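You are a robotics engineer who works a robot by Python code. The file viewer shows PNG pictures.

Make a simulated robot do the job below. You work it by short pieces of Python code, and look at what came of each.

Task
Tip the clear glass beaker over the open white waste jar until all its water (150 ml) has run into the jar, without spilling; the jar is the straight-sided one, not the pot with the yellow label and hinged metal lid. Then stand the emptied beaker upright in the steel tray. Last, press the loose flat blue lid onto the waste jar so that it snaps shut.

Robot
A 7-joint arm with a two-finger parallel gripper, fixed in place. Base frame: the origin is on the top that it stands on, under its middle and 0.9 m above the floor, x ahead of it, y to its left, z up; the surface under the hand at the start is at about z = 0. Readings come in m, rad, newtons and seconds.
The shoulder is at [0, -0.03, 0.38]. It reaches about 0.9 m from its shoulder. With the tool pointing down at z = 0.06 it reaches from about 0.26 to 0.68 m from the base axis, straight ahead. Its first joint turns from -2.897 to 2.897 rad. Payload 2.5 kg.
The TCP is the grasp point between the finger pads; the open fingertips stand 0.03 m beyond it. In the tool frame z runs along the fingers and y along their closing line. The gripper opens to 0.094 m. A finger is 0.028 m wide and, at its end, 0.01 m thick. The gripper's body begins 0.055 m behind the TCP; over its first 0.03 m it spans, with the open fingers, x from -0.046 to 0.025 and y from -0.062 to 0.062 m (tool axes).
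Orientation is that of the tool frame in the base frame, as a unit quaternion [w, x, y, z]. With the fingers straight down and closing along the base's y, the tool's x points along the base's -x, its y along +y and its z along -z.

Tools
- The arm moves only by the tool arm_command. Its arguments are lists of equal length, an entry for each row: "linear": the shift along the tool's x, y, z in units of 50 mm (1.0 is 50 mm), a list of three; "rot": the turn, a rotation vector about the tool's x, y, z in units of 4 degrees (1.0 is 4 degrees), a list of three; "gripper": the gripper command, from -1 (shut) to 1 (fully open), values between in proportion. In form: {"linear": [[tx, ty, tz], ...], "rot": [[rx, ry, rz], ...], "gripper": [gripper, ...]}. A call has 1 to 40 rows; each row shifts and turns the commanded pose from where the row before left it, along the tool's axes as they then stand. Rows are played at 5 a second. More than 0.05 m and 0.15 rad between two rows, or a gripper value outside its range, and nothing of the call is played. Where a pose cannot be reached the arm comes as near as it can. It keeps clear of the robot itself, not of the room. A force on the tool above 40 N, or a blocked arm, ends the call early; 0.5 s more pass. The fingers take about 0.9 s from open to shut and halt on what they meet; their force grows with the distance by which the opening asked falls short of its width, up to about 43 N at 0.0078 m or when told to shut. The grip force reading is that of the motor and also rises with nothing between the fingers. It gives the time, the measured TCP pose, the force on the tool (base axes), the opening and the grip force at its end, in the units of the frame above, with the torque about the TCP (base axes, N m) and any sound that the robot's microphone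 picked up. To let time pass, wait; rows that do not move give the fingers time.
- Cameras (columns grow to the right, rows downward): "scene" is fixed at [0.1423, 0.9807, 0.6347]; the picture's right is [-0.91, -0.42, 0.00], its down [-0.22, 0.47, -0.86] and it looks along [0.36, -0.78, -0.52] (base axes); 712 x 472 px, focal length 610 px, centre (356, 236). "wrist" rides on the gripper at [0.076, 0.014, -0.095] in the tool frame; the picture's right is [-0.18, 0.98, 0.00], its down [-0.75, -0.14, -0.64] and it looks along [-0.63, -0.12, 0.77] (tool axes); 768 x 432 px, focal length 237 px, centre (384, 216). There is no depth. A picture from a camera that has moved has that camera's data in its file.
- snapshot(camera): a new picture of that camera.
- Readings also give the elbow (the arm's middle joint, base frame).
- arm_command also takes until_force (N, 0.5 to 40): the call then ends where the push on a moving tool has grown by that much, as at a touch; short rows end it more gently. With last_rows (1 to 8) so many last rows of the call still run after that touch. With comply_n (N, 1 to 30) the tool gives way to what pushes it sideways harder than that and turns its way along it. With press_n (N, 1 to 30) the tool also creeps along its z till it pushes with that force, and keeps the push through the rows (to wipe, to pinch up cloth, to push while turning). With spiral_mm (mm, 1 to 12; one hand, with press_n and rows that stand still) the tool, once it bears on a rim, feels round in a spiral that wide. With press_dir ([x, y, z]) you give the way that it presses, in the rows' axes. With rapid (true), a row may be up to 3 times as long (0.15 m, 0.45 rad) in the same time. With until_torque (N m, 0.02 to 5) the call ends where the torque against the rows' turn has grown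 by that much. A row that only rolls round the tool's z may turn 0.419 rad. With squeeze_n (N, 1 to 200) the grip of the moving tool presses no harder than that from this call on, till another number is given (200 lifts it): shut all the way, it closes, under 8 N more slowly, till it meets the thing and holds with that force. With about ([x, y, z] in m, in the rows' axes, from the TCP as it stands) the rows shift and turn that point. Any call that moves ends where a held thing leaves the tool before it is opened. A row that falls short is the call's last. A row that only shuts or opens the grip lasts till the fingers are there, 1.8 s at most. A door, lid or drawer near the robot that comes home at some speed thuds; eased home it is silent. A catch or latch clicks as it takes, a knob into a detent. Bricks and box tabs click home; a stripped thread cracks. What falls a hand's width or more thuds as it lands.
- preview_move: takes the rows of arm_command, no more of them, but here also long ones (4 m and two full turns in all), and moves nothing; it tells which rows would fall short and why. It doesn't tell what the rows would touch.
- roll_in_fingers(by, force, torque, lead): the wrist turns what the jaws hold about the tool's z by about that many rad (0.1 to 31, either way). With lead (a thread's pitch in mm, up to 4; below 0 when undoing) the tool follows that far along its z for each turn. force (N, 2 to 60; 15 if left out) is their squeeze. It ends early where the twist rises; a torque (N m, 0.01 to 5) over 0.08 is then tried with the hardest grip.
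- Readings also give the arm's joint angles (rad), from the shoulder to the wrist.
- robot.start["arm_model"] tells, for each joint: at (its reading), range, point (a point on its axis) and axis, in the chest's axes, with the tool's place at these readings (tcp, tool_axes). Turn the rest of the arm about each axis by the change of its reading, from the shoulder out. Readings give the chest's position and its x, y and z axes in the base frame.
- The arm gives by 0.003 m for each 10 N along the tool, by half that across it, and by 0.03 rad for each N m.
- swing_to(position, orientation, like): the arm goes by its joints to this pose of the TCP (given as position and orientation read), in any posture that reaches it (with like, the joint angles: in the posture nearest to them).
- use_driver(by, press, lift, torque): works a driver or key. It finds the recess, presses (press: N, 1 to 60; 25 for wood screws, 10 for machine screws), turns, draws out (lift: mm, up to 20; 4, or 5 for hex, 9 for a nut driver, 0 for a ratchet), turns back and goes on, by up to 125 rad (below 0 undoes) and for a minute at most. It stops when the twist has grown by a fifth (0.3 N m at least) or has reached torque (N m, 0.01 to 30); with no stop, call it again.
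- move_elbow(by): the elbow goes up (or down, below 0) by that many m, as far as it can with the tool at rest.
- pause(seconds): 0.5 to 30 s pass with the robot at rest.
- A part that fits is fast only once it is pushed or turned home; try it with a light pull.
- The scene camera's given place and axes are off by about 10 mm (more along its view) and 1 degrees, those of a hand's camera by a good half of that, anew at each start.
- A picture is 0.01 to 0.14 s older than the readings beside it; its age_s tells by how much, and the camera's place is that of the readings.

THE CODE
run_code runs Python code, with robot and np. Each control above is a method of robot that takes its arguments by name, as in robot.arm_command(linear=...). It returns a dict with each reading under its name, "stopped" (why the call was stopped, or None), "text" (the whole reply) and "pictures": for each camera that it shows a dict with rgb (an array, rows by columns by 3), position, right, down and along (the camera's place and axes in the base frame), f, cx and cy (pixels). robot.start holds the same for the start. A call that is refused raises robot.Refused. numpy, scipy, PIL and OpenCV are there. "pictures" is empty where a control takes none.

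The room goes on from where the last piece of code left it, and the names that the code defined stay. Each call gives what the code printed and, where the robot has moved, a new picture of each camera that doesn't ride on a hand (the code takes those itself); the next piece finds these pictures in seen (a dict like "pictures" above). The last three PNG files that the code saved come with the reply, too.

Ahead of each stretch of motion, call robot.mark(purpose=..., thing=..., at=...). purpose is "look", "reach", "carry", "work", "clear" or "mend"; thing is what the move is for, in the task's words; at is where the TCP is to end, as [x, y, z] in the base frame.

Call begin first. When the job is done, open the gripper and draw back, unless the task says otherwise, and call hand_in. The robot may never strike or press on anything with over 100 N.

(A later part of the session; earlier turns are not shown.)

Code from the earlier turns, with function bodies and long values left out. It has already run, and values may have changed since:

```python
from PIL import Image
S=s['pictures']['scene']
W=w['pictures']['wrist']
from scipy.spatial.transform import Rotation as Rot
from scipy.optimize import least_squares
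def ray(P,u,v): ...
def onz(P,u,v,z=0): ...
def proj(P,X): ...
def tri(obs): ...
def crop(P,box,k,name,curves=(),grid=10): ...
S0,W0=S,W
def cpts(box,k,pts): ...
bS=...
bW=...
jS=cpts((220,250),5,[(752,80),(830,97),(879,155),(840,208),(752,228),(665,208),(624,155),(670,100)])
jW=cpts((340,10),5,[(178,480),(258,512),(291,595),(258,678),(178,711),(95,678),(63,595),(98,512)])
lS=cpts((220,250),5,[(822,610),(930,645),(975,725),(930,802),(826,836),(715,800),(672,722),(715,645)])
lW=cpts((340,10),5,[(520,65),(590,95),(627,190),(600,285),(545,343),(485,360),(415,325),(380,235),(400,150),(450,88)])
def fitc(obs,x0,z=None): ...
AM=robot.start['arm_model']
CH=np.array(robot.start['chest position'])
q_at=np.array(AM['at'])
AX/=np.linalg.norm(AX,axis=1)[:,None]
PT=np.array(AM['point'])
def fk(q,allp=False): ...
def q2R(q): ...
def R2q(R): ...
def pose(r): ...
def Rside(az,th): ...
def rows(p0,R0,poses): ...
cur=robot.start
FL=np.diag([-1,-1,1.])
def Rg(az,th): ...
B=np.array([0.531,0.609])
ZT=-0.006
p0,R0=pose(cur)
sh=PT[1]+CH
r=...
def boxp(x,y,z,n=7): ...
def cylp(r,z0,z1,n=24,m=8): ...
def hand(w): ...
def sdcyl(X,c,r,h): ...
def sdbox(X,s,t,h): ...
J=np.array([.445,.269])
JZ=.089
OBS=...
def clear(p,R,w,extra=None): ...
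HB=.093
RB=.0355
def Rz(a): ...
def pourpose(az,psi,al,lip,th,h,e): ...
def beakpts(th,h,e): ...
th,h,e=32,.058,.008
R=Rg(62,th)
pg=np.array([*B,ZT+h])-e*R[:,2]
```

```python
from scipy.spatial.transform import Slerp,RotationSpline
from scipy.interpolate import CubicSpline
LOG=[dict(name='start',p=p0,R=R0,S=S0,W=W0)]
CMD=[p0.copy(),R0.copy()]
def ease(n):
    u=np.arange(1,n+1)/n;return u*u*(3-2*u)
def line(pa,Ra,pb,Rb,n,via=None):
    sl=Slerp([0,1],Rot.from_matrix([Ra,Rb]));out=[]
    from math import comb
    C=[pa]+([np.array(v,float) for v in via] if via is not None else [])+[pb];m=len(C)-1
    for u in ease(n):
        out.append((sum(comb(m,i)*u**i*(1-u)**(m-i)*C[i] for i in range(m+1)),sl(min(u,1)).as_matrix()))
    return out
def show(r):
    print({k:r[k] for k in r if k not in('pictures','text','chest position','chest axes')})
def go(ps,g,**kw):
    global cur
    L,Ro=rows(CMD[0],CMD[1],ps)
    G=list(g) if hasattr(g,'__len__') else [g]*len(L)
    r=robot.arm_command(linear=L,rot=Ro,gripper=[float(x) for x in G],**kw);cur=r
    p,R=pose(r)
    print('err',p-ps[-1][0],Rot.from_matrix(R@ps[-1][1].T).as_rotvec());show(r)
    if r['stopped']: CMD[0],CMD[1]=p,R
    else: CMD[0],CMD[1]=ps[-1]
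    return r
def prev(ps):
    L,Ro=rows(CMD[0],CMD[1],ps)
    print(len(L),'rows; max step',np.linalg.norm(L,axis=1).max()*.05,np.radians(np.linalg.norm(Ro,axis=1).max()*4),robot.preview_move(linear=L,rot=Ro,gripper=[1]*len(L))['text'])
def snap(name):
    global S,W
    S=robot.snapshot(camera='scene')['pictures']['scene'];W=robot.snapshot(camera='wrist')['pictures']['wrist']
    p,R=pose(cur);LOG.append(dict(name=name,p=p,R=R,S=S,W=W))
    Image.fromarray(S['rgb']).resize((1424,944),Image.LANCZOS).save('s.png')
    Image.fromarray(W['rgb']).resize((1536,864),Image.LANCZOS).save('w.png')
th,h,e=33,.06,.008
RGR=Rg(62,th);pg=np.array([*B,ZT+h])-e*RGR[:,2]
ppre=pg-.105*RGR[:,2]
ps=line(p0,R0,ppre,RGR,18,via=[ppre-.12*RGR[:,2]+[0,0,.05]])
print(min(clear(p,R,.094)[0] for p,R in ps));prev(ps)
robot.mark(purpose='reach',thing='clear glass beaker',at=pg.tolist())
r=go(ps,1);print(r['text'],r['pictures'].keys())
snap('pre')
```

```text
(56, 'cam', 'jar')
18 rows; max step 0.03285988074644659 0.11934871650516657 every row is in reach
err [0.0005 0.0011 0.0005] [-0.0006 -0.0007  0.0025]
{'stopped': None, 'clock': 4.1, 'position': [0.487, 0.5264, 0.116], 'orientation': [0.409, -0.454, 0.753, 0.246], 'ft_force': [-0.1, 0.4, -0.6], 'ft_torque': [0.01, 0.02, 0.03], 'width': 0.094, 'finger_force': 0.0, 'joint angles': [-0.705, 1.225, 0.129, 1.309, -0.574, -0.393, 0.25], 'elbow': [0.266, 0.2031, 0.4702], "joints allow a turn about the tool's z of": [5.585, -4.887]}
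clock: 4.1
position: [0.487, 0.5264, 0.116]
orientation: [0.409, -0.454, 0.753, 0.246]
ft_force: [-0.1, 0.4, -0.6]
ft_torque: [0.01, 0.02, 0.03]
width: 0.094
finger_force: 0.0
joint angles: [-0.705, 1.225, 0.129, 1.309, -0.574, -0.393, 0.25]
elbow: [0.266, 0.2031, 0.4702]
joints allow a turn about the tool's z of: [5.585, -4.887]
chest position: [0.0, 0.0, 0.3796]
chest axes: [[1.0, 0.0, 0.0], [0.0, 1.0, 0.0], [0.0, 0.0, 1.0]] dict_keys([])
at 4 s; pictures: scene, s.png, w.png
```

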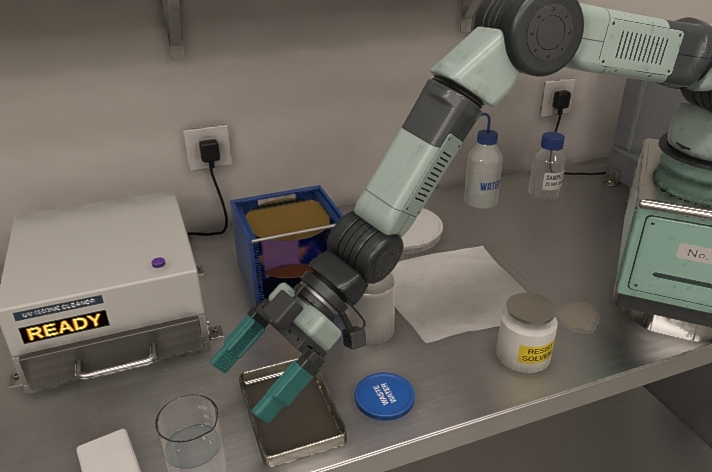

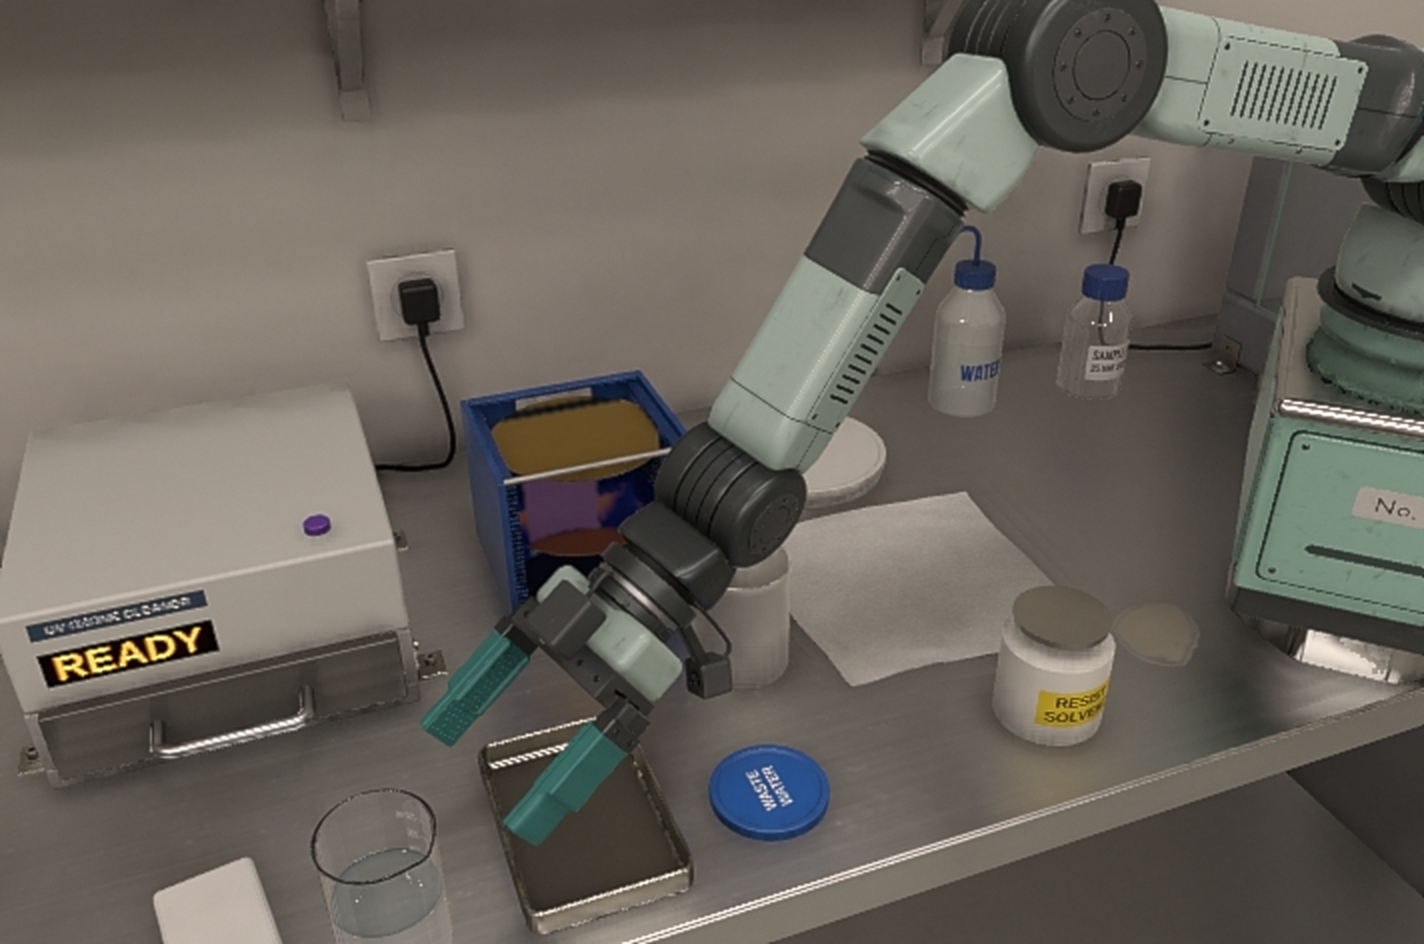

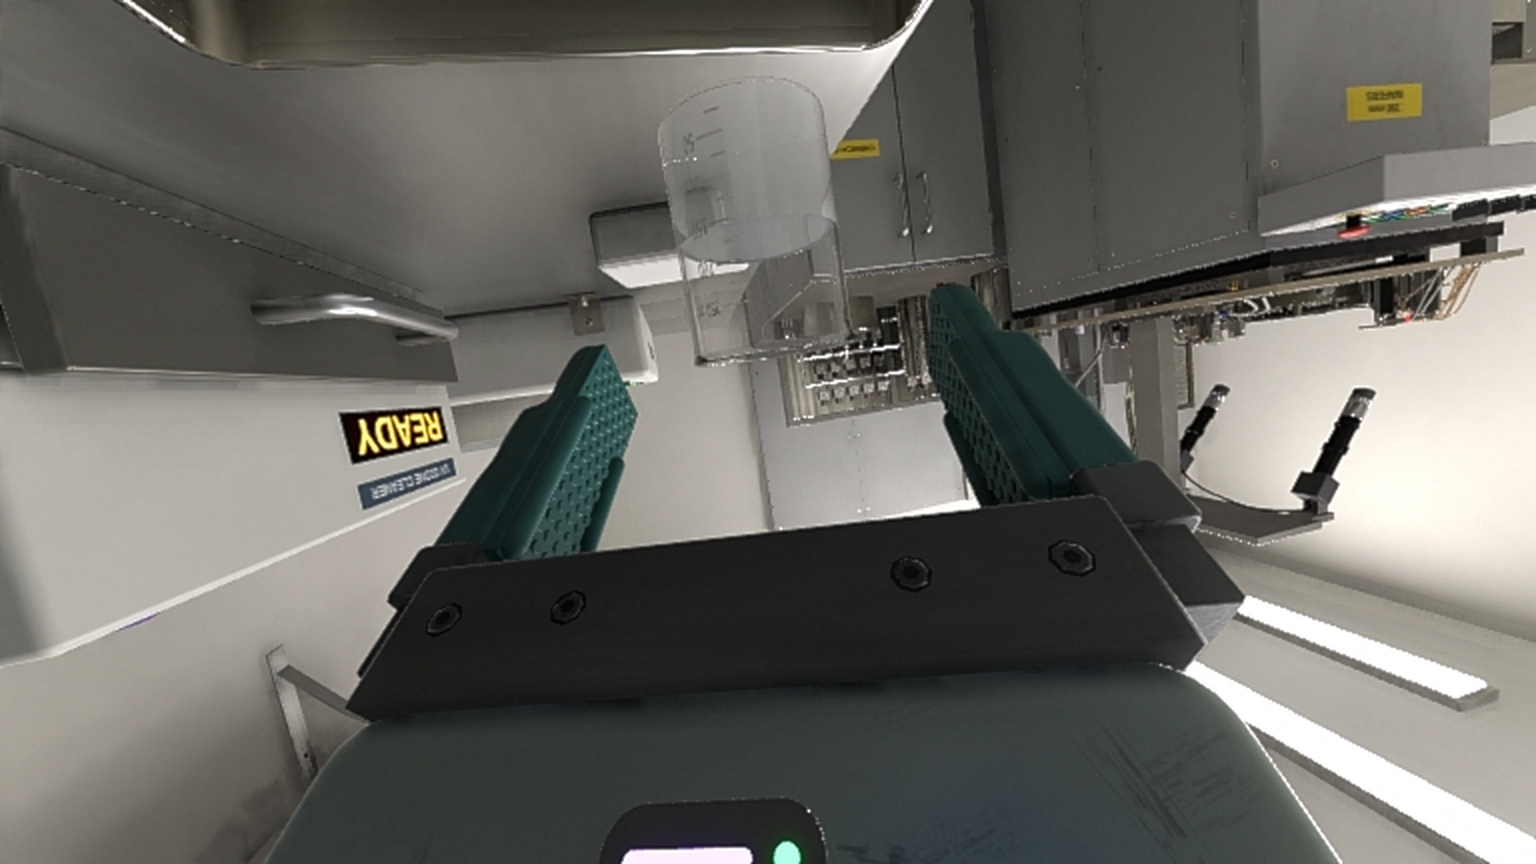

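```python
def circ(c,z,r,n=72):
    a=np.linspace(0,2*np.pi,n,endpoint=False);return np.stack([c[0]+r*np.cos(a),c[1]+r*np.sin(a),np.full(n,z)],1)
p1,R1=pose(cur);S1,W1=S,W
tips=np.array([[dx,dy,.03] for dx in(-.014,.014) for dy in (-.057,-.047,.047,.057)])
crop(W,(280,15,480,200),6,'a.png',curves=[circ(B,ZT,.035),circ(B,.0864,.0355),circ(B,.038,.0335)])
crop(S,(195,200,415,430),5,'b.png',curves=[tips@R1.T+p1,np.array([[.076,.014,-.095],[0,0,-.205]])@R1.T+p1])
for P,p,R in[(W0,p0,R0),(W1,p1,R1)]:
    print(R.T@(P['position']-p),R.T@P['right'],R.T@P['down'],R.T@P['along'])
print(W['position'])
```

```text
[ 0.0752  0.0138 -0.0927] [-0.1803  0.9837  0.0002] [-0.7521 -0.1377 -0.6445] [-0.634  -0.1164  0.7646]
[ 0.0785  0.0144 -0.0936] [-0.1836  0.983  -0.0016] [-0.7537 -0.1418 -0.6418] [-0.631  -0.1167  0.7669]
[0.4176 0.4259 0.1012]
at 4 s; pictures: a.png, b.png
```

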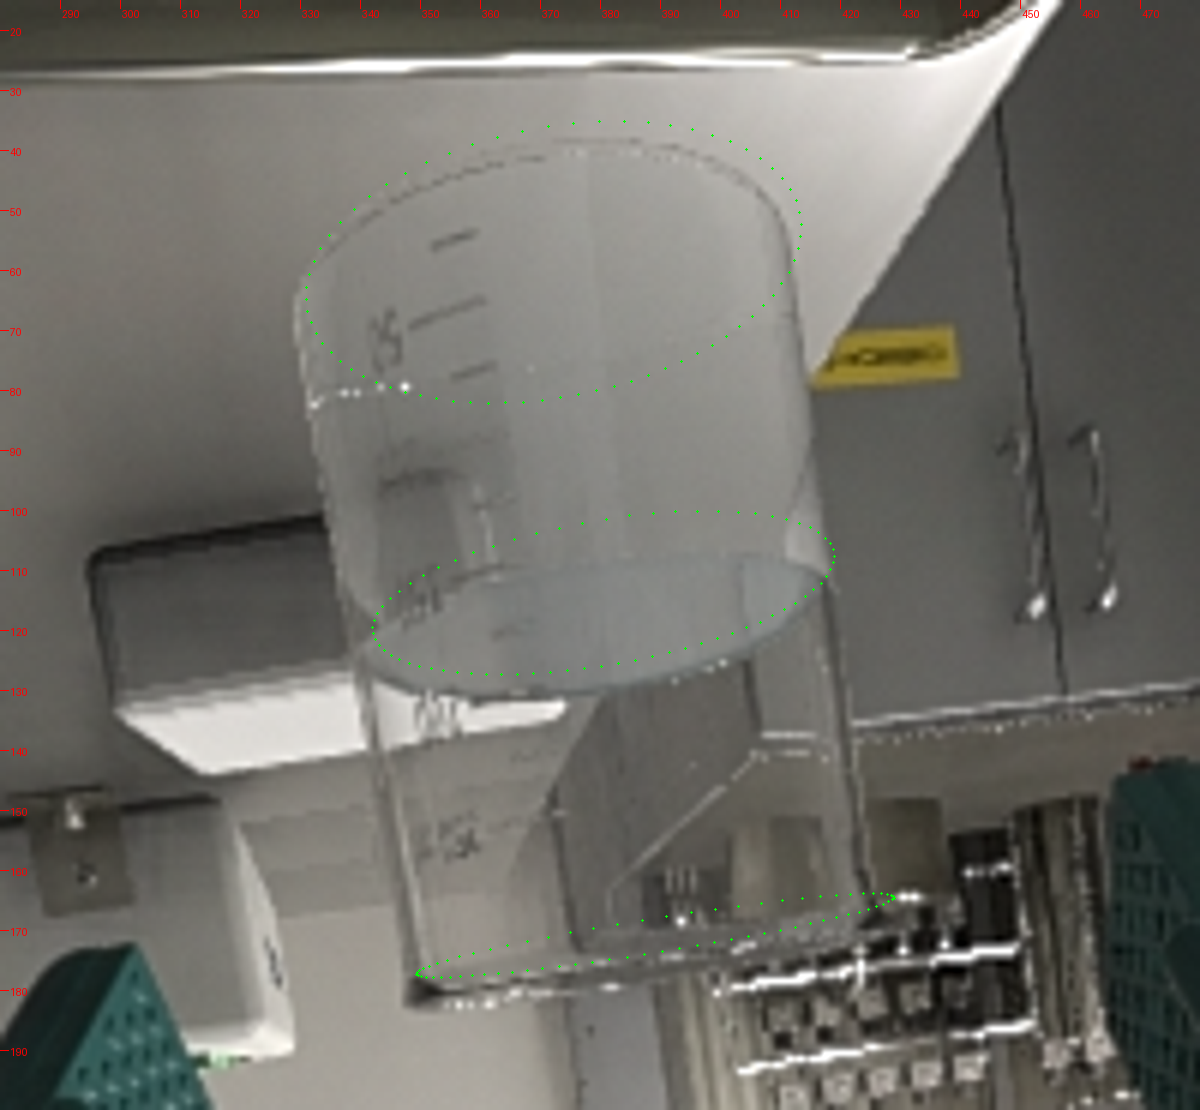

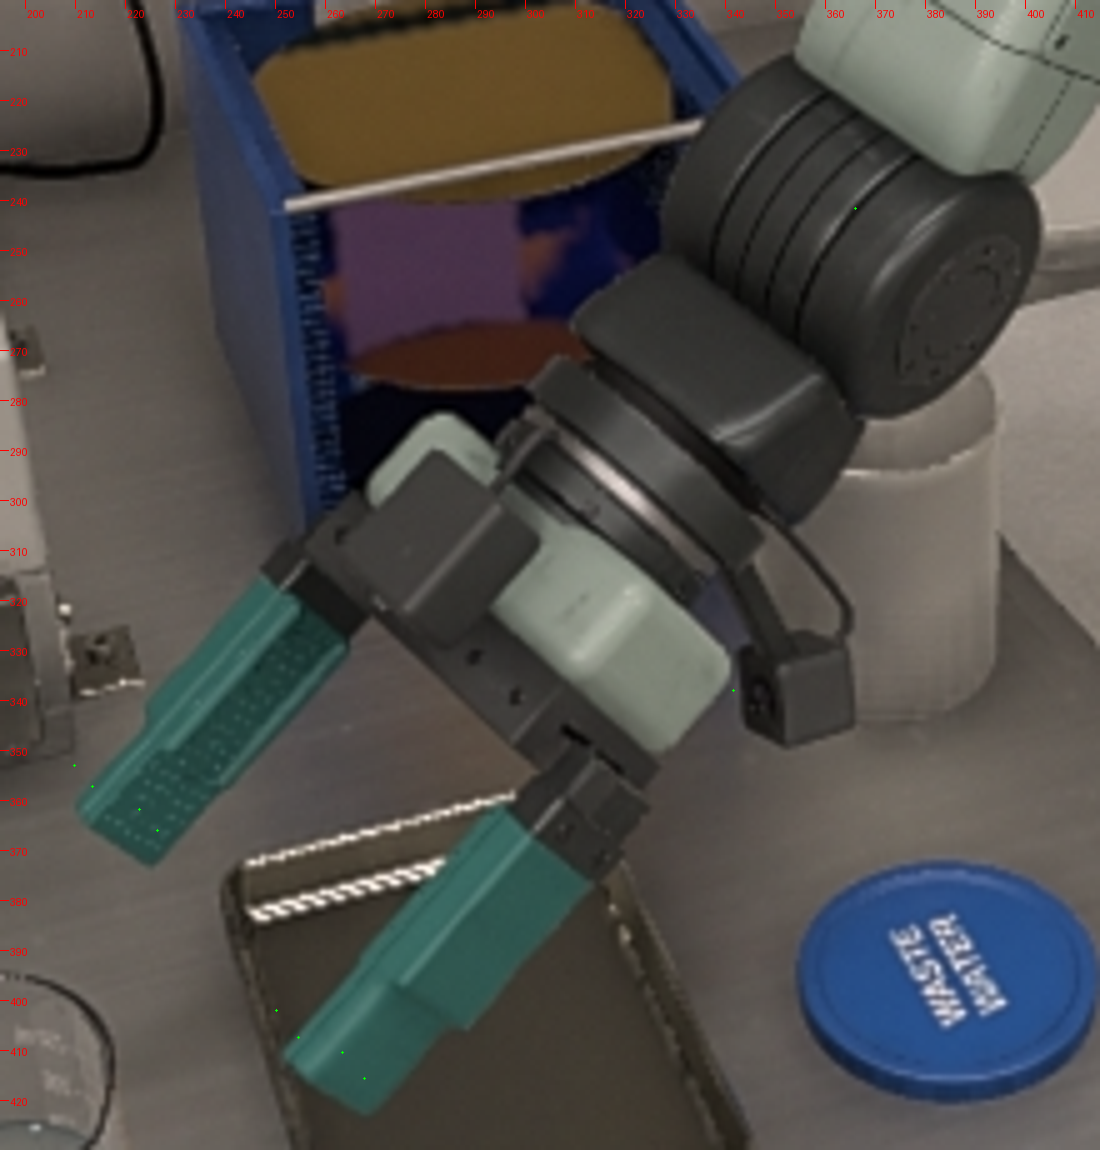

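```python
def adj(P,x):
    A=np.stack([P['right'],P['down'],P['along']],1);A2=A@Rot.from_rotvec(x[3:6]).as_matrix()
    Q=dict(P);Q['position']=P['position']+A@x[:3];Q['right'],Q['down'],Q['along']=A2.T;return Q
CAMT=np.array([.076,.014,-.095])
def tcp_from_cam(Wp,R): return Wp['position']-R@CAMT
pt0=tcp_from_cam(W0,R0);pt1=tcp_from_cam(W1,R1);print(pt0-p0,pt1-p1)
known=[(pt0+R0@[-.014,.057,.03],(386.2,130.8)),(pt0+R0@[.014,.057,.03],(409,134)),(pt0+R0@[-.014,-.047,.03],(416,104.4)),(pt0+R0@[.014,-.047,.03],(436.6,107)),
(pt1+R1@[-.014,-.057,.03],(209.7,361.5)),(pt1+R1@[.014,-.047,.03],(225.3,373.5)),(pt1+R1@[-.014,.047,.03],(251.3,411)),(pt1+R1@[.014,.057,.03],(268.8,423.2))]
knownW=[(pt0+R0@[.014,-.047,.03],(302,171.5)),(pt0+R0@[-.014,-.047,.03],(319,207.5)),(pt0+R0@[.014,.047,.03],(465.5,144)),(pt0+R0@[-.014,.047,.03],(464,186))]
ties=[[('S',426.5,343.5),('W0',365,58.5)],[('S',483,246),('W0',200.5,89)],[('S',158,261),('W0',470,247)],[('S',252,241.3),('W0',409,224.3)],[('S',346,223.5),('W0',341,188.5)],[('S',384.5,394),('W0',441,54.5)],
[('S',19,329),('W1',224,221.5)],[('S',106,310),('W1',175.5,232)],[('S',109,325.5),('W1',169.5,206)],[('S',25,343.5),('W1',220.5,203)],[('S',214.5,329),('W0',436.7,194)]]
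bW1=cpts((280,15),6,[(408,1000),(884,914)])
def bundle(x,ret=False):
    C={'S':adj(S0,x[:6]),'W0':adj(W0,x[6:12]),'W1':adj(W1,x[6:12])}
    r=[x[:3]/[.008,.008,.015],x[3:6]/.015,x[6:9]/.005,x[9:12]/.009]
    r+=[(proj(C['S'],X)-uv)/1. for X,uv in known]+[(proj(C['W0'],X)-uv)/1.5 for X,uv in knownW]
    Xs=x[16:].reshape(-1,3)
    for X,t in zip(Xs,ties): r+=[(proj(C[c],X)-[u,v])/.7 for c,u,v in t]
    r.append([(Xs[0,2]-.0005)/.002,(Xs[1,2]-.0005)/.002])
    b=x[12:16]
    for c,pts in (('S',np.delete(bS,[4,5],0)),('W0',bW[1:-1])):
        r.append([(np.linalg.norm(onz(C[c],u,v,b[2])[:2]-b[:2])-b[3])/.0015 for u,v in pts])
    r.append((proj(C['W1'],b[:3])-bW1.mean(0))/1.)
    return (C,r) if ret else np.concatenate(r)
C0={'S':S0,'W0':W0,'W1':W1}
x0=np.concatenate([np.zeros(12),[.531,.609,.09,.0355]]+[tri([(C0[c],u,v) for c,u,v in t])[0] for t in ties])
sol=least_squares(bundle,x0,x_scale=.01);xb=sol.x;C,rr=bundle(xb,True)
print(xb[:6],xb[6:12],xb[12:16],sol.cost);print(xb[16:].reshape(-1,3));print([np.round(a,1) for a in rr])
print('jar',fitc([(C['S'],jS),(C['W0'],jW)],[.44,.27,.09,.035]))
print('lid',fitc([(C['S'],lS),(C['W0'],lW)],[.36,.4,.0,.04]))
for a,b in [((311,356),(436,126)),((347,435),(497.5,51.5)),((265,460),(537.5,92))]:
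    print(tri([(C['S'],*a),(C['W0'],*b)]))
Bn=xb[12:14]
crop(C['W1'],(280,15,480,200),6,'a.png',curves=[circ(Bn,0,.035),circ(Bn,xb[14],.0355),circ(Bn,.044,.0335)])
cd=np.array([-.75,-.14,-.64]);ca=np.array([-.63,-.12,.77]);cr=np.array([-.18,.98,0])
cb=np.array([CAMT+a*cd+b*cr+c*ca for a in(-.0125,.0125) for b in (-.0125,.0125) for c in (-.002,-.025)])
crop(C['S'],(195,200,415,430),5,'b.png',curves=[tips@R1.T+pt1,cb@R1.T+pt1,boxp((-.025,.025),(-.062,.062),(-.105,-.055),2)@R1.T+pt1,boxp((-.046,-.046),(-.02,.02),(-.095,-.06),2)@R1.T+pt1])
```

```text
[ 0.0008 -0.0002 -0.0023] [-0.0005  0.     -0.0028]
[-0.002   0.001   0.0075  0.0061  0.0041  0.0098] [-0.0003  0.0009  0.0009 -0.002  -0.0027 -0.0025] [0.5317 0.6034 0.0911 0.0351] 14.501366139054744
[[ 0.35    0.2655 -0.0004]
 [ 0.3405 -0.0537  0.    ]
 [ 0.7107  0.4226  0.1512]
 [ 0.6321  0.3002  0.1364]
 [ 0.5226  0.1879  0.1351]
 [ 0.3679  0.3965  0.0043]
 [ 0.8171  0.5835  0.1134]
 [ 0.7401  0.5062  0.1135]
 [ 0.7416  0.507   0.086 ]
 [ 0.8166  0.5835  0.0868]
 [ 0.6659  0.3775  0.0064]]
[array([-0.2,  0.1,  0.5]), array([0.4, 0.3, 0.7]), array([-0.1,  0.2,  0.2]), array([-0.2, -0.3, -0.3]), array([0.2, 0.2]), array([0.2, 0.5]), array([ 0.5, -0.3]), array([ 0.7, -0.2]), array([-0.7, -0.9]), array([0.6, 0.1]), array([-0.9, -0.9]), array([-0.5,  0.4]), array([ 0.9, -0.4]), array([ 0.6, -0.1]), array([-0.3, -0.1]), array([-0.4,  0.2]), array([-0.4, -0.4]), array([ 0.1, -0.5]), array([-0.3, -0.3]), array([ 0. , -0.3]), array([0.5, 0.7]), array([0.1, 1.2]), array([-0.1, -0.1]), array([-0. , -0.2]), array([-0.4, -0.3]), array([-0.1, -0.5]), array([-0.3, -0.1]), array([-0.1, -0.3]), array([ 0. , -0.7]), array([ 0.3, -0.7]), array([ 0. , -0.1]), array([ 0., -0.]), array([-0. ,  0.2]), array([-0.1,  0.1]), array([0. , 0.7]), array([-0.3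,  0.7]), array([1. , 0.9]), array([0.4, 2. ]), array([-0.5, -0.2]), array([ 0.2,  0.2, -0.4, -0.6, -0. , -0.1, -0.2, -0.2, -0.1, -0.5, -0.3, -0.3,  0.1,  0.2]), array([-0.4, -0.9, -0.1,  0.4,  1.2,  1.2, -0.1, -0.7, -0.2,  0.4,  1.2]), array([-0.8,  0.9])]
jar (array([0.445 , 0.2671, 0.0932, 0.0393]), array([ 0.0004,  0.    ,  0.0001,  0.0001, -0.    , -0.0003, -0.0006, -0.0015, -0.0001,  0.0008, -0.0001,  0.0002,  0.0008,  0.0013, -0.0004,
       -0.0008]))
lid (array([0.3678, 0.3957, 0.0043, 0.0423]), array([ 0.0008,  0.0005,  0.0001, -0.0006,  0.0007,  0.0005, -0.0001, -0.0007, -0.0003, -0.0007, -0.0001, -0.0001,  0.0004,  0.0003, -0.001 ,
       -0.0001,  0.    ,  0.0004]))
(array([0.4883, 0.3814, 0.0169]), [array([1.5, 0.8]), array([0.3, 1.2])])
(array([0.3811, 0.4895, 0.0122]), [array([0.6, 0.2]), array([0.1, 0.6])])
(array([0.4566, 0.5677, 0.0159]), [array([-0.4, -0.2]), array([-0.1, -0.3])])
at 4 s; pictures: a.png, b.png
```

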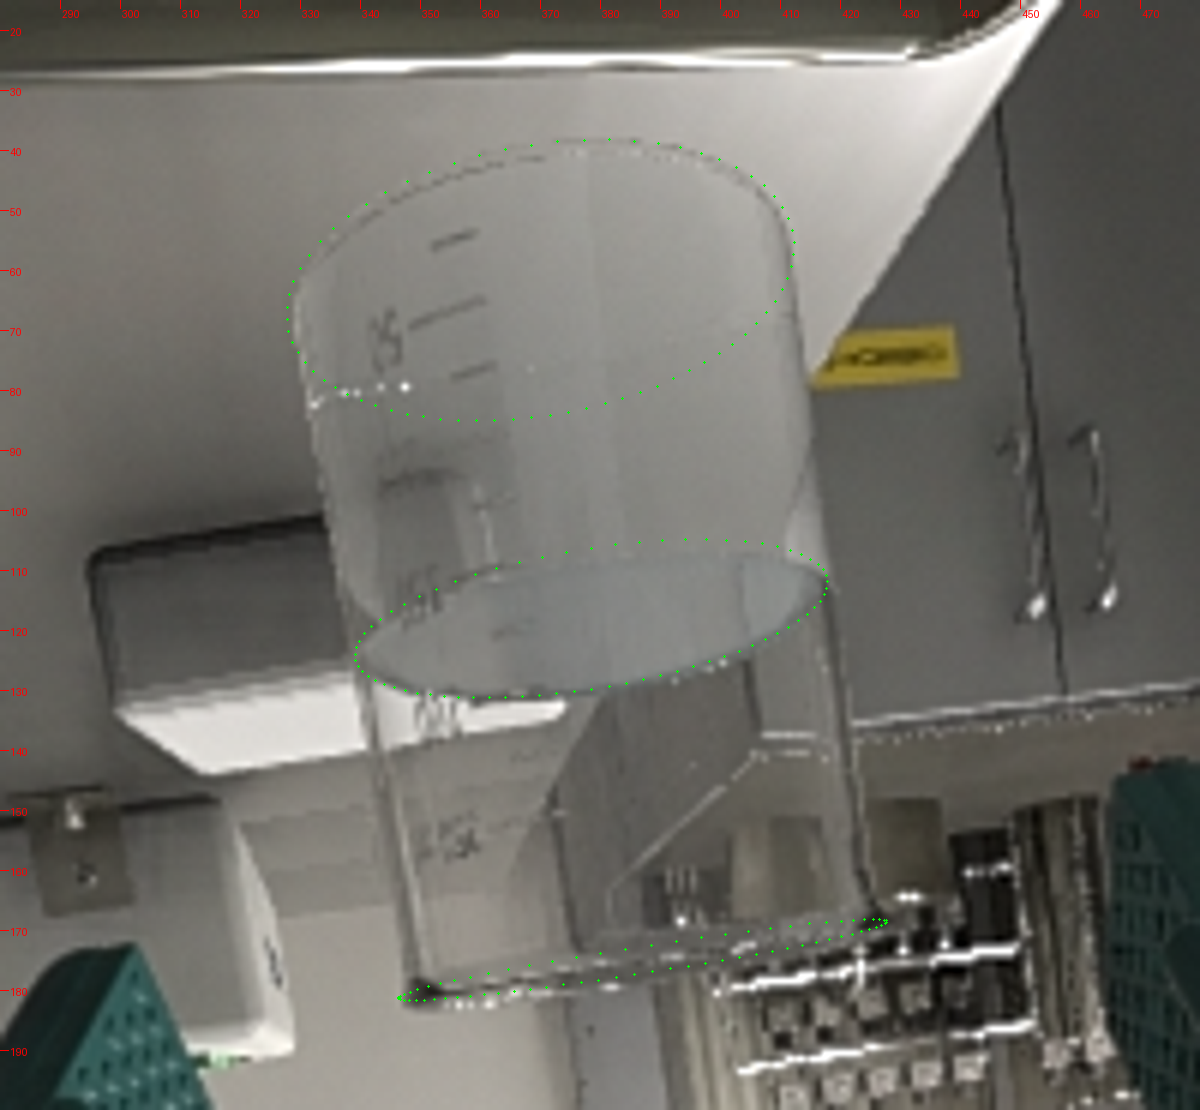

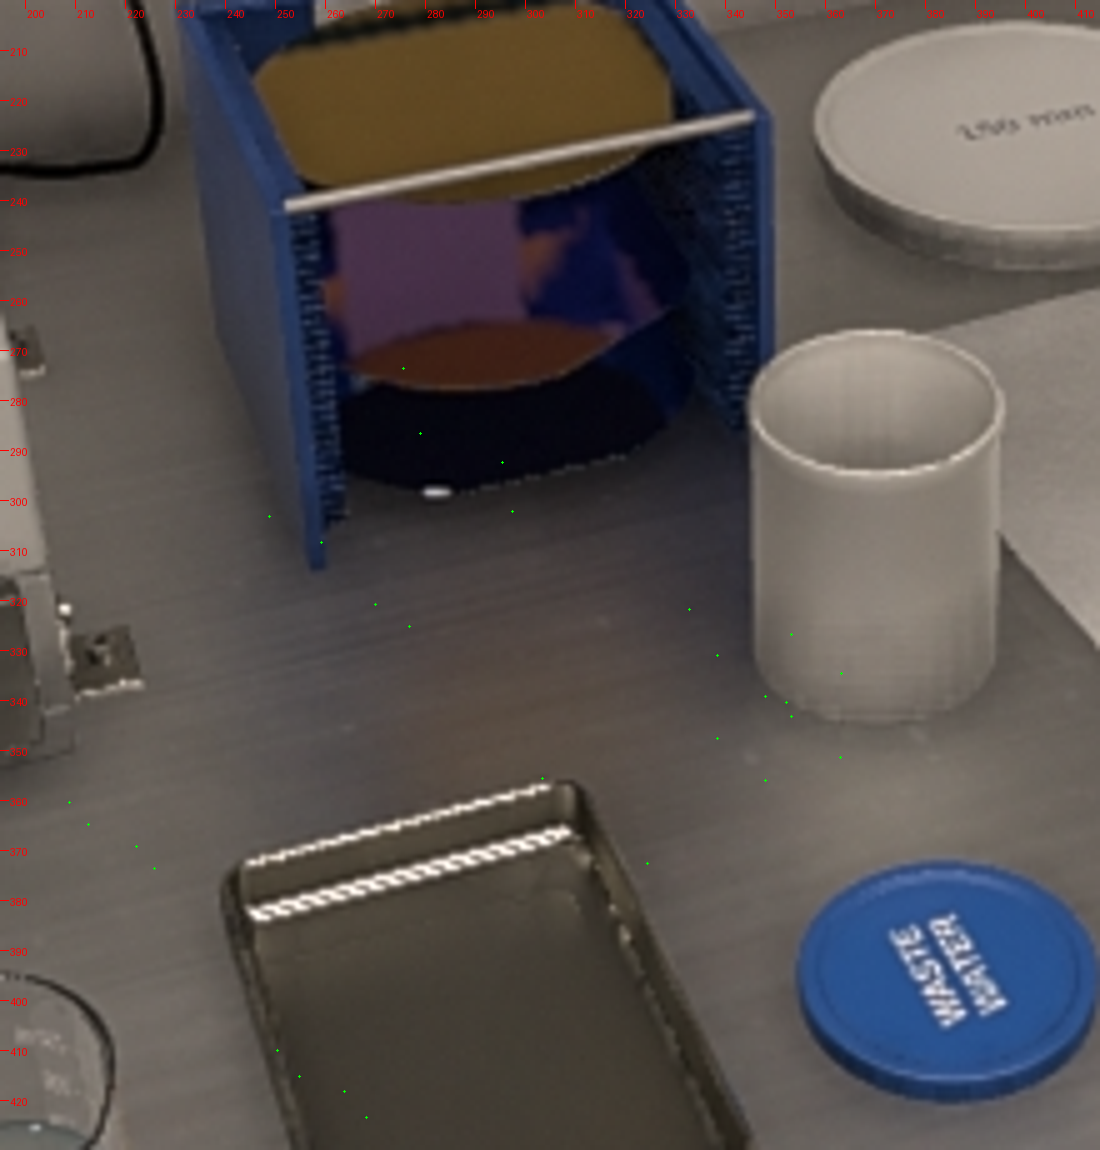

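```python
def hand(w):
    f=[boxp((-.014,.014),(s*w/2,s*(w/2+.01)),(0,.03),5) for s in(1,-1)]+[boxp((-.015,.015),(s*w/2,s*(w/2+.017)),(-.055,.005)) for s in(1,-1)]
    cb=np.array([CAMT+a*cd+b*cr+c*ca for a in(-.0125,0,.0125) for b in (-.0125,0,.0125) for c in (-.002,-.014,-.027)])
    return {'fing':np.vstack(f),'body':np.vstack([boxp((-.025,.025),(-.064,.064),(-.11,-.055),11),boxp((-.046,-.025),(-.022,.022),(-.1,-.057),4)]),'cam':cb,'wrist':cylp(.052,-.25,-.11)}
ZT=0.;B=Bn.copy();J=np.array([.445,.267]);JZ=.0945;HB=.0925
OBS['tray']=lambda X:sdbox(X,(.612,.728),(-.078,.082),.018);OBS['block']=lambda X:sdbox(X,(.86,.945),(-.03,.075),.028)
OBS['cass']=lambda X:sdbox(X,(.497,.667),(-.39,-.225),.14);OBS['pot']=lambda X:sdcyl(X,np.array([.207,.222]),.045,.088)
Sc=adj(S0,xb[:6]);print('pot',onz(Sc,527,352,0),onz(Sc,531,307,.08),onz(Sc,531,307,.085))
th,h,e=33,.052,.008
RGR=Rg(64,th);pg=np.array([*B,h])-e*RGR[:,2];print('grasp',pg,np.linalg.norm(pg-.205*RGR[:,2]-sh),clear(pg,RGR,.094)[:5])
print('rim vs body',beakpts(th,h,e)[:,2].min())
for az,psi in [(-10,95),(-15,100),(-22,100),(-22,105)]:
    print(az,psi)
    d=np.array([np.cos(np.radians(az+psi)),np.sin(np.radians(az+psi)),0])
    ps=[(pg,RGR),(pg+[-.02,-.03,.1],RGR)]
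    for al,back,up in [(0,.04,.125),(30,.028,.08),(55,.018,.045),(70,.018,.04),(90,.015,.036),(105,.012,.038)]:
        p,Rr=pourpose(az,psi,al,np.array([*J,JZ+up])-d*back,th,h,e);ps.append((p,Rr))
        print('  ',al,p,p-.205*Rr[:,2],clear(p,Rr,.07,beakpts(th,h,e))[:5])
    prev(ps)
```

```text
pot [0.2026 0.2234 0.    ] [0.2087 0.2176 0.08  ] [0.2082 0.2245 0.085 ]
grasp [0.5288 0.5974 0.0564] 0.6884092004471385 [(9, 'cam', 'tray'), (25, 'fing', 'block'), (27, 'cam', 'table'), (28, 'fing', 'table'), (46, 'fing', 'tray')]
rim vs body -0.04383068608017115
-10 95
   0 [0.4318 0.193  0.1834] [0.2625 0.2228 0.295 ] [(33, 'beak', 'jar'), (37, 'beak', 'cass'), (61, 'fing', 'jar'), (63, 'fing', 'cass'), (75, 'cam', 'pot')]
   30 [0.4317 0.1916 0.1607] [0.2671 0.275  0.2499] [(25, 'fing', 'jar'), (30, 'beak', 'jar'), (38, 'beak', 'cass'), (45, 'body', 'jar'), (46, 'fing', 'cass')]
   55 [0.4324 0.2002 0.1474] [0.2705 0.3148 0.1991] [(7, 'fing', 'jar'), (16, 'body', 'jar'), (24, 'beak', 'jar'), (37, 'beak', 'cass'), (41, 'cam', 'pot')]
   70 [0.4328 0.2039 0.1549] [0.2717 0.3285 0.1791] [(10, 'body', 'jar'), (13, 'fing', 'jar'), (30, 'beak', 'jar'), (38, 'beak', 'cass'), (44, 'cam', 'pot')]
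   90 [0.4339 0.2166 0.1654] [0.273  0.3428 0.1504] [(4, 'body', 'jar'), (16, 'fing', 'jar'), (36, 'beak', 'jar'), (41, 'beak', 'cass'), (44, 'fing', 'cass')]
   105 [0.435  0.2299 0.1756] [0.2735 0.3484 0.1322] [(2, 'body', 'jar'), (17, 'fing', 'jar'), (38, 'beak', 'jar'), (45, 'fing', 'cass'), (46, 'wrist', 'jar')]
8 rows; max step 0.3831812110678252 1.291543646475804 every row is in reach
-15 100
   0 [0.4319 0.1935 0.1834] [0.2659 0.238  0.295 ] [(32, 'beak', 'jar'), (37, 'beak', 'cass'), (60, 'fing', 'cass'), (61, 'fing', 'jar'), (78, 'cam', 'pot')]
   30 [0.4318 0.1921 0.1604] [0.2703 0.2882 0.2421] [(27, 'fing', 'jar'), (30, 'beak', 'jar'), (39, 'beak', 'cass'), (40, 'body', 'jar'), (43, 'fing', 'cass')]
   55 [0.4326 0.2005 0.1469] [0.2733 0.3235 0.1865] [(6, 'fing', 'jar'), (9, 'body', 'jar'), (24, 'beak', 'jar'), (37, 'beak', 'cass'), (41, 'cam', 'pot')]
   70 [0.4329 0.2041 0.1544] [0.2742 0.3336 0.1645] [(4, 'body', 'jar'), (11, 'fing', 'jar'), (30, 'beak', 'jar'), (38, 'beak', 'cass'), (41, 'fing', 'cass')]
   90 [0.434  0.2166 0.1648] [0.275  0.3426 0.135 ] [(0, 'body', 'jar'), (12, 'fing', 'jar'), (36, 'beak', 'jar'), (40, 'fing', 'cass'), (41, 'beak', 'cass')]
   105 [0.4351 0.2297 0.175 ] [0.2752 0.3442 0.1173] [(-2, 'body', 'jar'), (14, 'fing', 'jar'), (38, 'beak', 'jar'), (40, 'wrist', 'jar'), (42, 'fing', 'cass')]
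8 rows; max step 0.382597421180548 1.3788101090755203 every row is in reach
-22 100
   0 [0.4231 0.1957 0.1834] [0.2637 0.2601 0.295 ] [(32, 'beak', 'jar'), (46, 'beak', 'cass'), (61, 'fing', 'jar'), (63, 'fing', 'cass'), (80, 'cam', 'pot')]
   30 [0.4228 0.1942 0.1604] [0.2741 0.3093 0.2421] [(27, 'fing', 'jar'), (30, 'beak', 'jar'), (40, 'body', 'jar'), (46, 'cam', 'pot'), (48, 'beak', 'cass')]
   55 [0.4245 0.2025 0.1469] [0.2815 0.344  0.1865] [(6, 'fing', 'jar'), (9, 'body', 'jar'), (24, 'beak', 'jar'), (35, 'cam', 'pot'), (45, 'beak', 'cass')]
   70 [0.4253 0.2061 0.1544] [0.2836 0.3539 0.1645] [(4, 'body', 'jar'), (11, 'fing', 'jar'), (30, 'beak', 'jar'), (37, 'cam', 'pot'), (46, 'beak', 'cass')]
   90 [0.4279 0.2183 0.1648] [0.2855 0.3628 0.135 ] [(0, 'body', 'jar'), (12, 'fing', 'jar'), (36, 'beak', 'jar'), (42, 'cam', 'pot'), (43, 'wrist', 'jar')]
   105 [0.4306 0.2312 0.175 ] [0.2858 0.3643 0.1173] [(-2, 'body', 'jar'), (14, 'fing', 'jar'), (38, 'beak', 'jar'), (40, 'wrist', 'jar'), (47, 'fing', 'cass')]
8 rows; max step 0.3823940530219092 1.5009831567151237 every row is in reach
-22 105
   0 [0.4296 0.1946 0.1834] [0.2702 0.259  0.295 ] [(33, 'beak', 'jar'), (39, 'beak', 'cass'), (58, 'fing', 'cass'), (61, 'fing', 'jar'), (83, 'cam', 'pot')]
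   30 [0.4294 0.193  0.1601] [0.2761 0.3069 0.2345] [(27, 'fing', 'jar'), (30, 'beak', 'jar'), (36, 'body', 'jar'), (41, 'beak', 'cass'), (41, 'fing', 'cass')]
   55 [0.4304 0.2013 0.1464] [0.2798 0.3377 0.174 ] [(3, 'body', 'jar'), (4, 'fing', 'jar'), (24, 'beak', 'jar'), (39, 'beak', 'cass'), (39, 'cam', 'pot')]
   70 [0.4308 0.2048 0.1539] [0.2806 0.3442 0.1502] [(0, 'body', 'jar'), (8, 'fing', 'jar'), (30, 'beak', 'jar'), (39, 'fing', 'cass'), (40, 'beak', 'cass')]
   90 [0.4323 0.217  0.1643] [0.2811 0.3481 0.1198] [(-4, 'body', 'jar'), (8, 'fing', 'jar'), (36, 'beak', 'jar'), (37, 'wrist', 'jar'), (39, 'fing', 'cass')]
   105 [0.4339 0.2299 0.1745] [0.2808 0.3458 0.1026] [(-5, 'body', 'jar'), (11, 'fing', 'jar'), (34, 'wrist', 'jar'), (38, 'beak', 'jar'), (38, 'wrist', 'table')]
8 rows; max step 0.3820516447911434 1.5009831567151237 every row is in reach
at 4 s; pictures: scene
```

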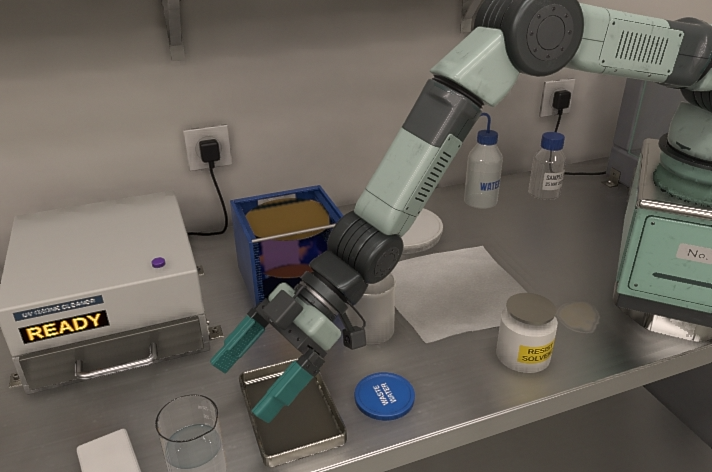

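```python
th,h,e=33,.052,.011
DZ=.002
RGR=Rg(64,th);pg=np.array([*B,h+DZ])-e*RGR[:,2]
CMD[0],CMD[1]=pose(cur)
ps=line(CMD[0],CMD[1],pg,RGR,10);prev(ps)
robot.mark(purpose='reach',thing='clear glass beaker',at=pg.tolist())
r=go(ps,1)
snap('at beaker')
Wc=adj(W,xb[6:12]);Sc=adj(S,xb[:6]);print(tcp_from_cam(W,pose(cur)[1]))
crop(Wc,(200,0,600,330),3,'w.png',curves=[circ(B,0,.035),circ(B,HB,.0355),circ(B,.044,.0335)],grid=20)
if not r['stopped'] and np.linalg.norm(pose(r)[0]-pg)<.004:
    r=go([(pg,RGR)],-1,squeeze_n=25)
    snap('gripped')
    crop(Wc,(200,0,600,330),3,'a.png',curves=[circ(B,0,.035),circ(B,HB,.0355),circ(B,.044,.0335)],grid=20)
```

```text
10 rows; max step 0.014432316914482886 0.004792221049620738 every row is in reach
err [ 0.0003 -0.0014 -0.0003] [-0.003  -0.0018 -0.0019]
{'stopped': None, 'clock': 6.5, 'position': [0.528, 0.5937, 0.0597], 'orientation': [0.405, -0.466, 0.746, 0.251], 'ft_force': [-0.1, -0.2, -0.1], 'ft_torque': [0.03, -0.03, -0.01], 'width': 0.094, 'finger_force': 0.1, 'joint angles': [-0.562, 1.778, 1.129, 0.548, -1.241, 0.171, -0.066], 'elbow': [0.2825, 0.1874, 0.289], "joints allow a turn about the tool's z of": [4.712, -2.967]}
[0.5271 0.5956 0.0594]
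err [ 0.0004 -0.0015 -0.0004] [-0.0034 -0.0031  0.0005]
{'stopped': None, 'clock': 7.6, 'position': [0.5281, 0.5936, 0.0596], 'orientation': [0.405, -0.467, 0.745, 0.251], 'ft_force': [-0.9, 0.6, -0.3], 'mean force': [-0.24, -0.16, 0.25], 'ft_torque': [0.0, -0.03, -0.02], 'width': 0.0744, 'finger_force': 18.0, 'joint angles': [-0.562, 1.778, 1.129, 0.546, -1.239, 0.171, -0.068], 'elbow': [0.2825, 0.1874, 0.289], "joints allow a turn about the tool's z of": [4.712, -2.967]}
at 8 s; pictures: scene, s.png, w.png, a.png
```

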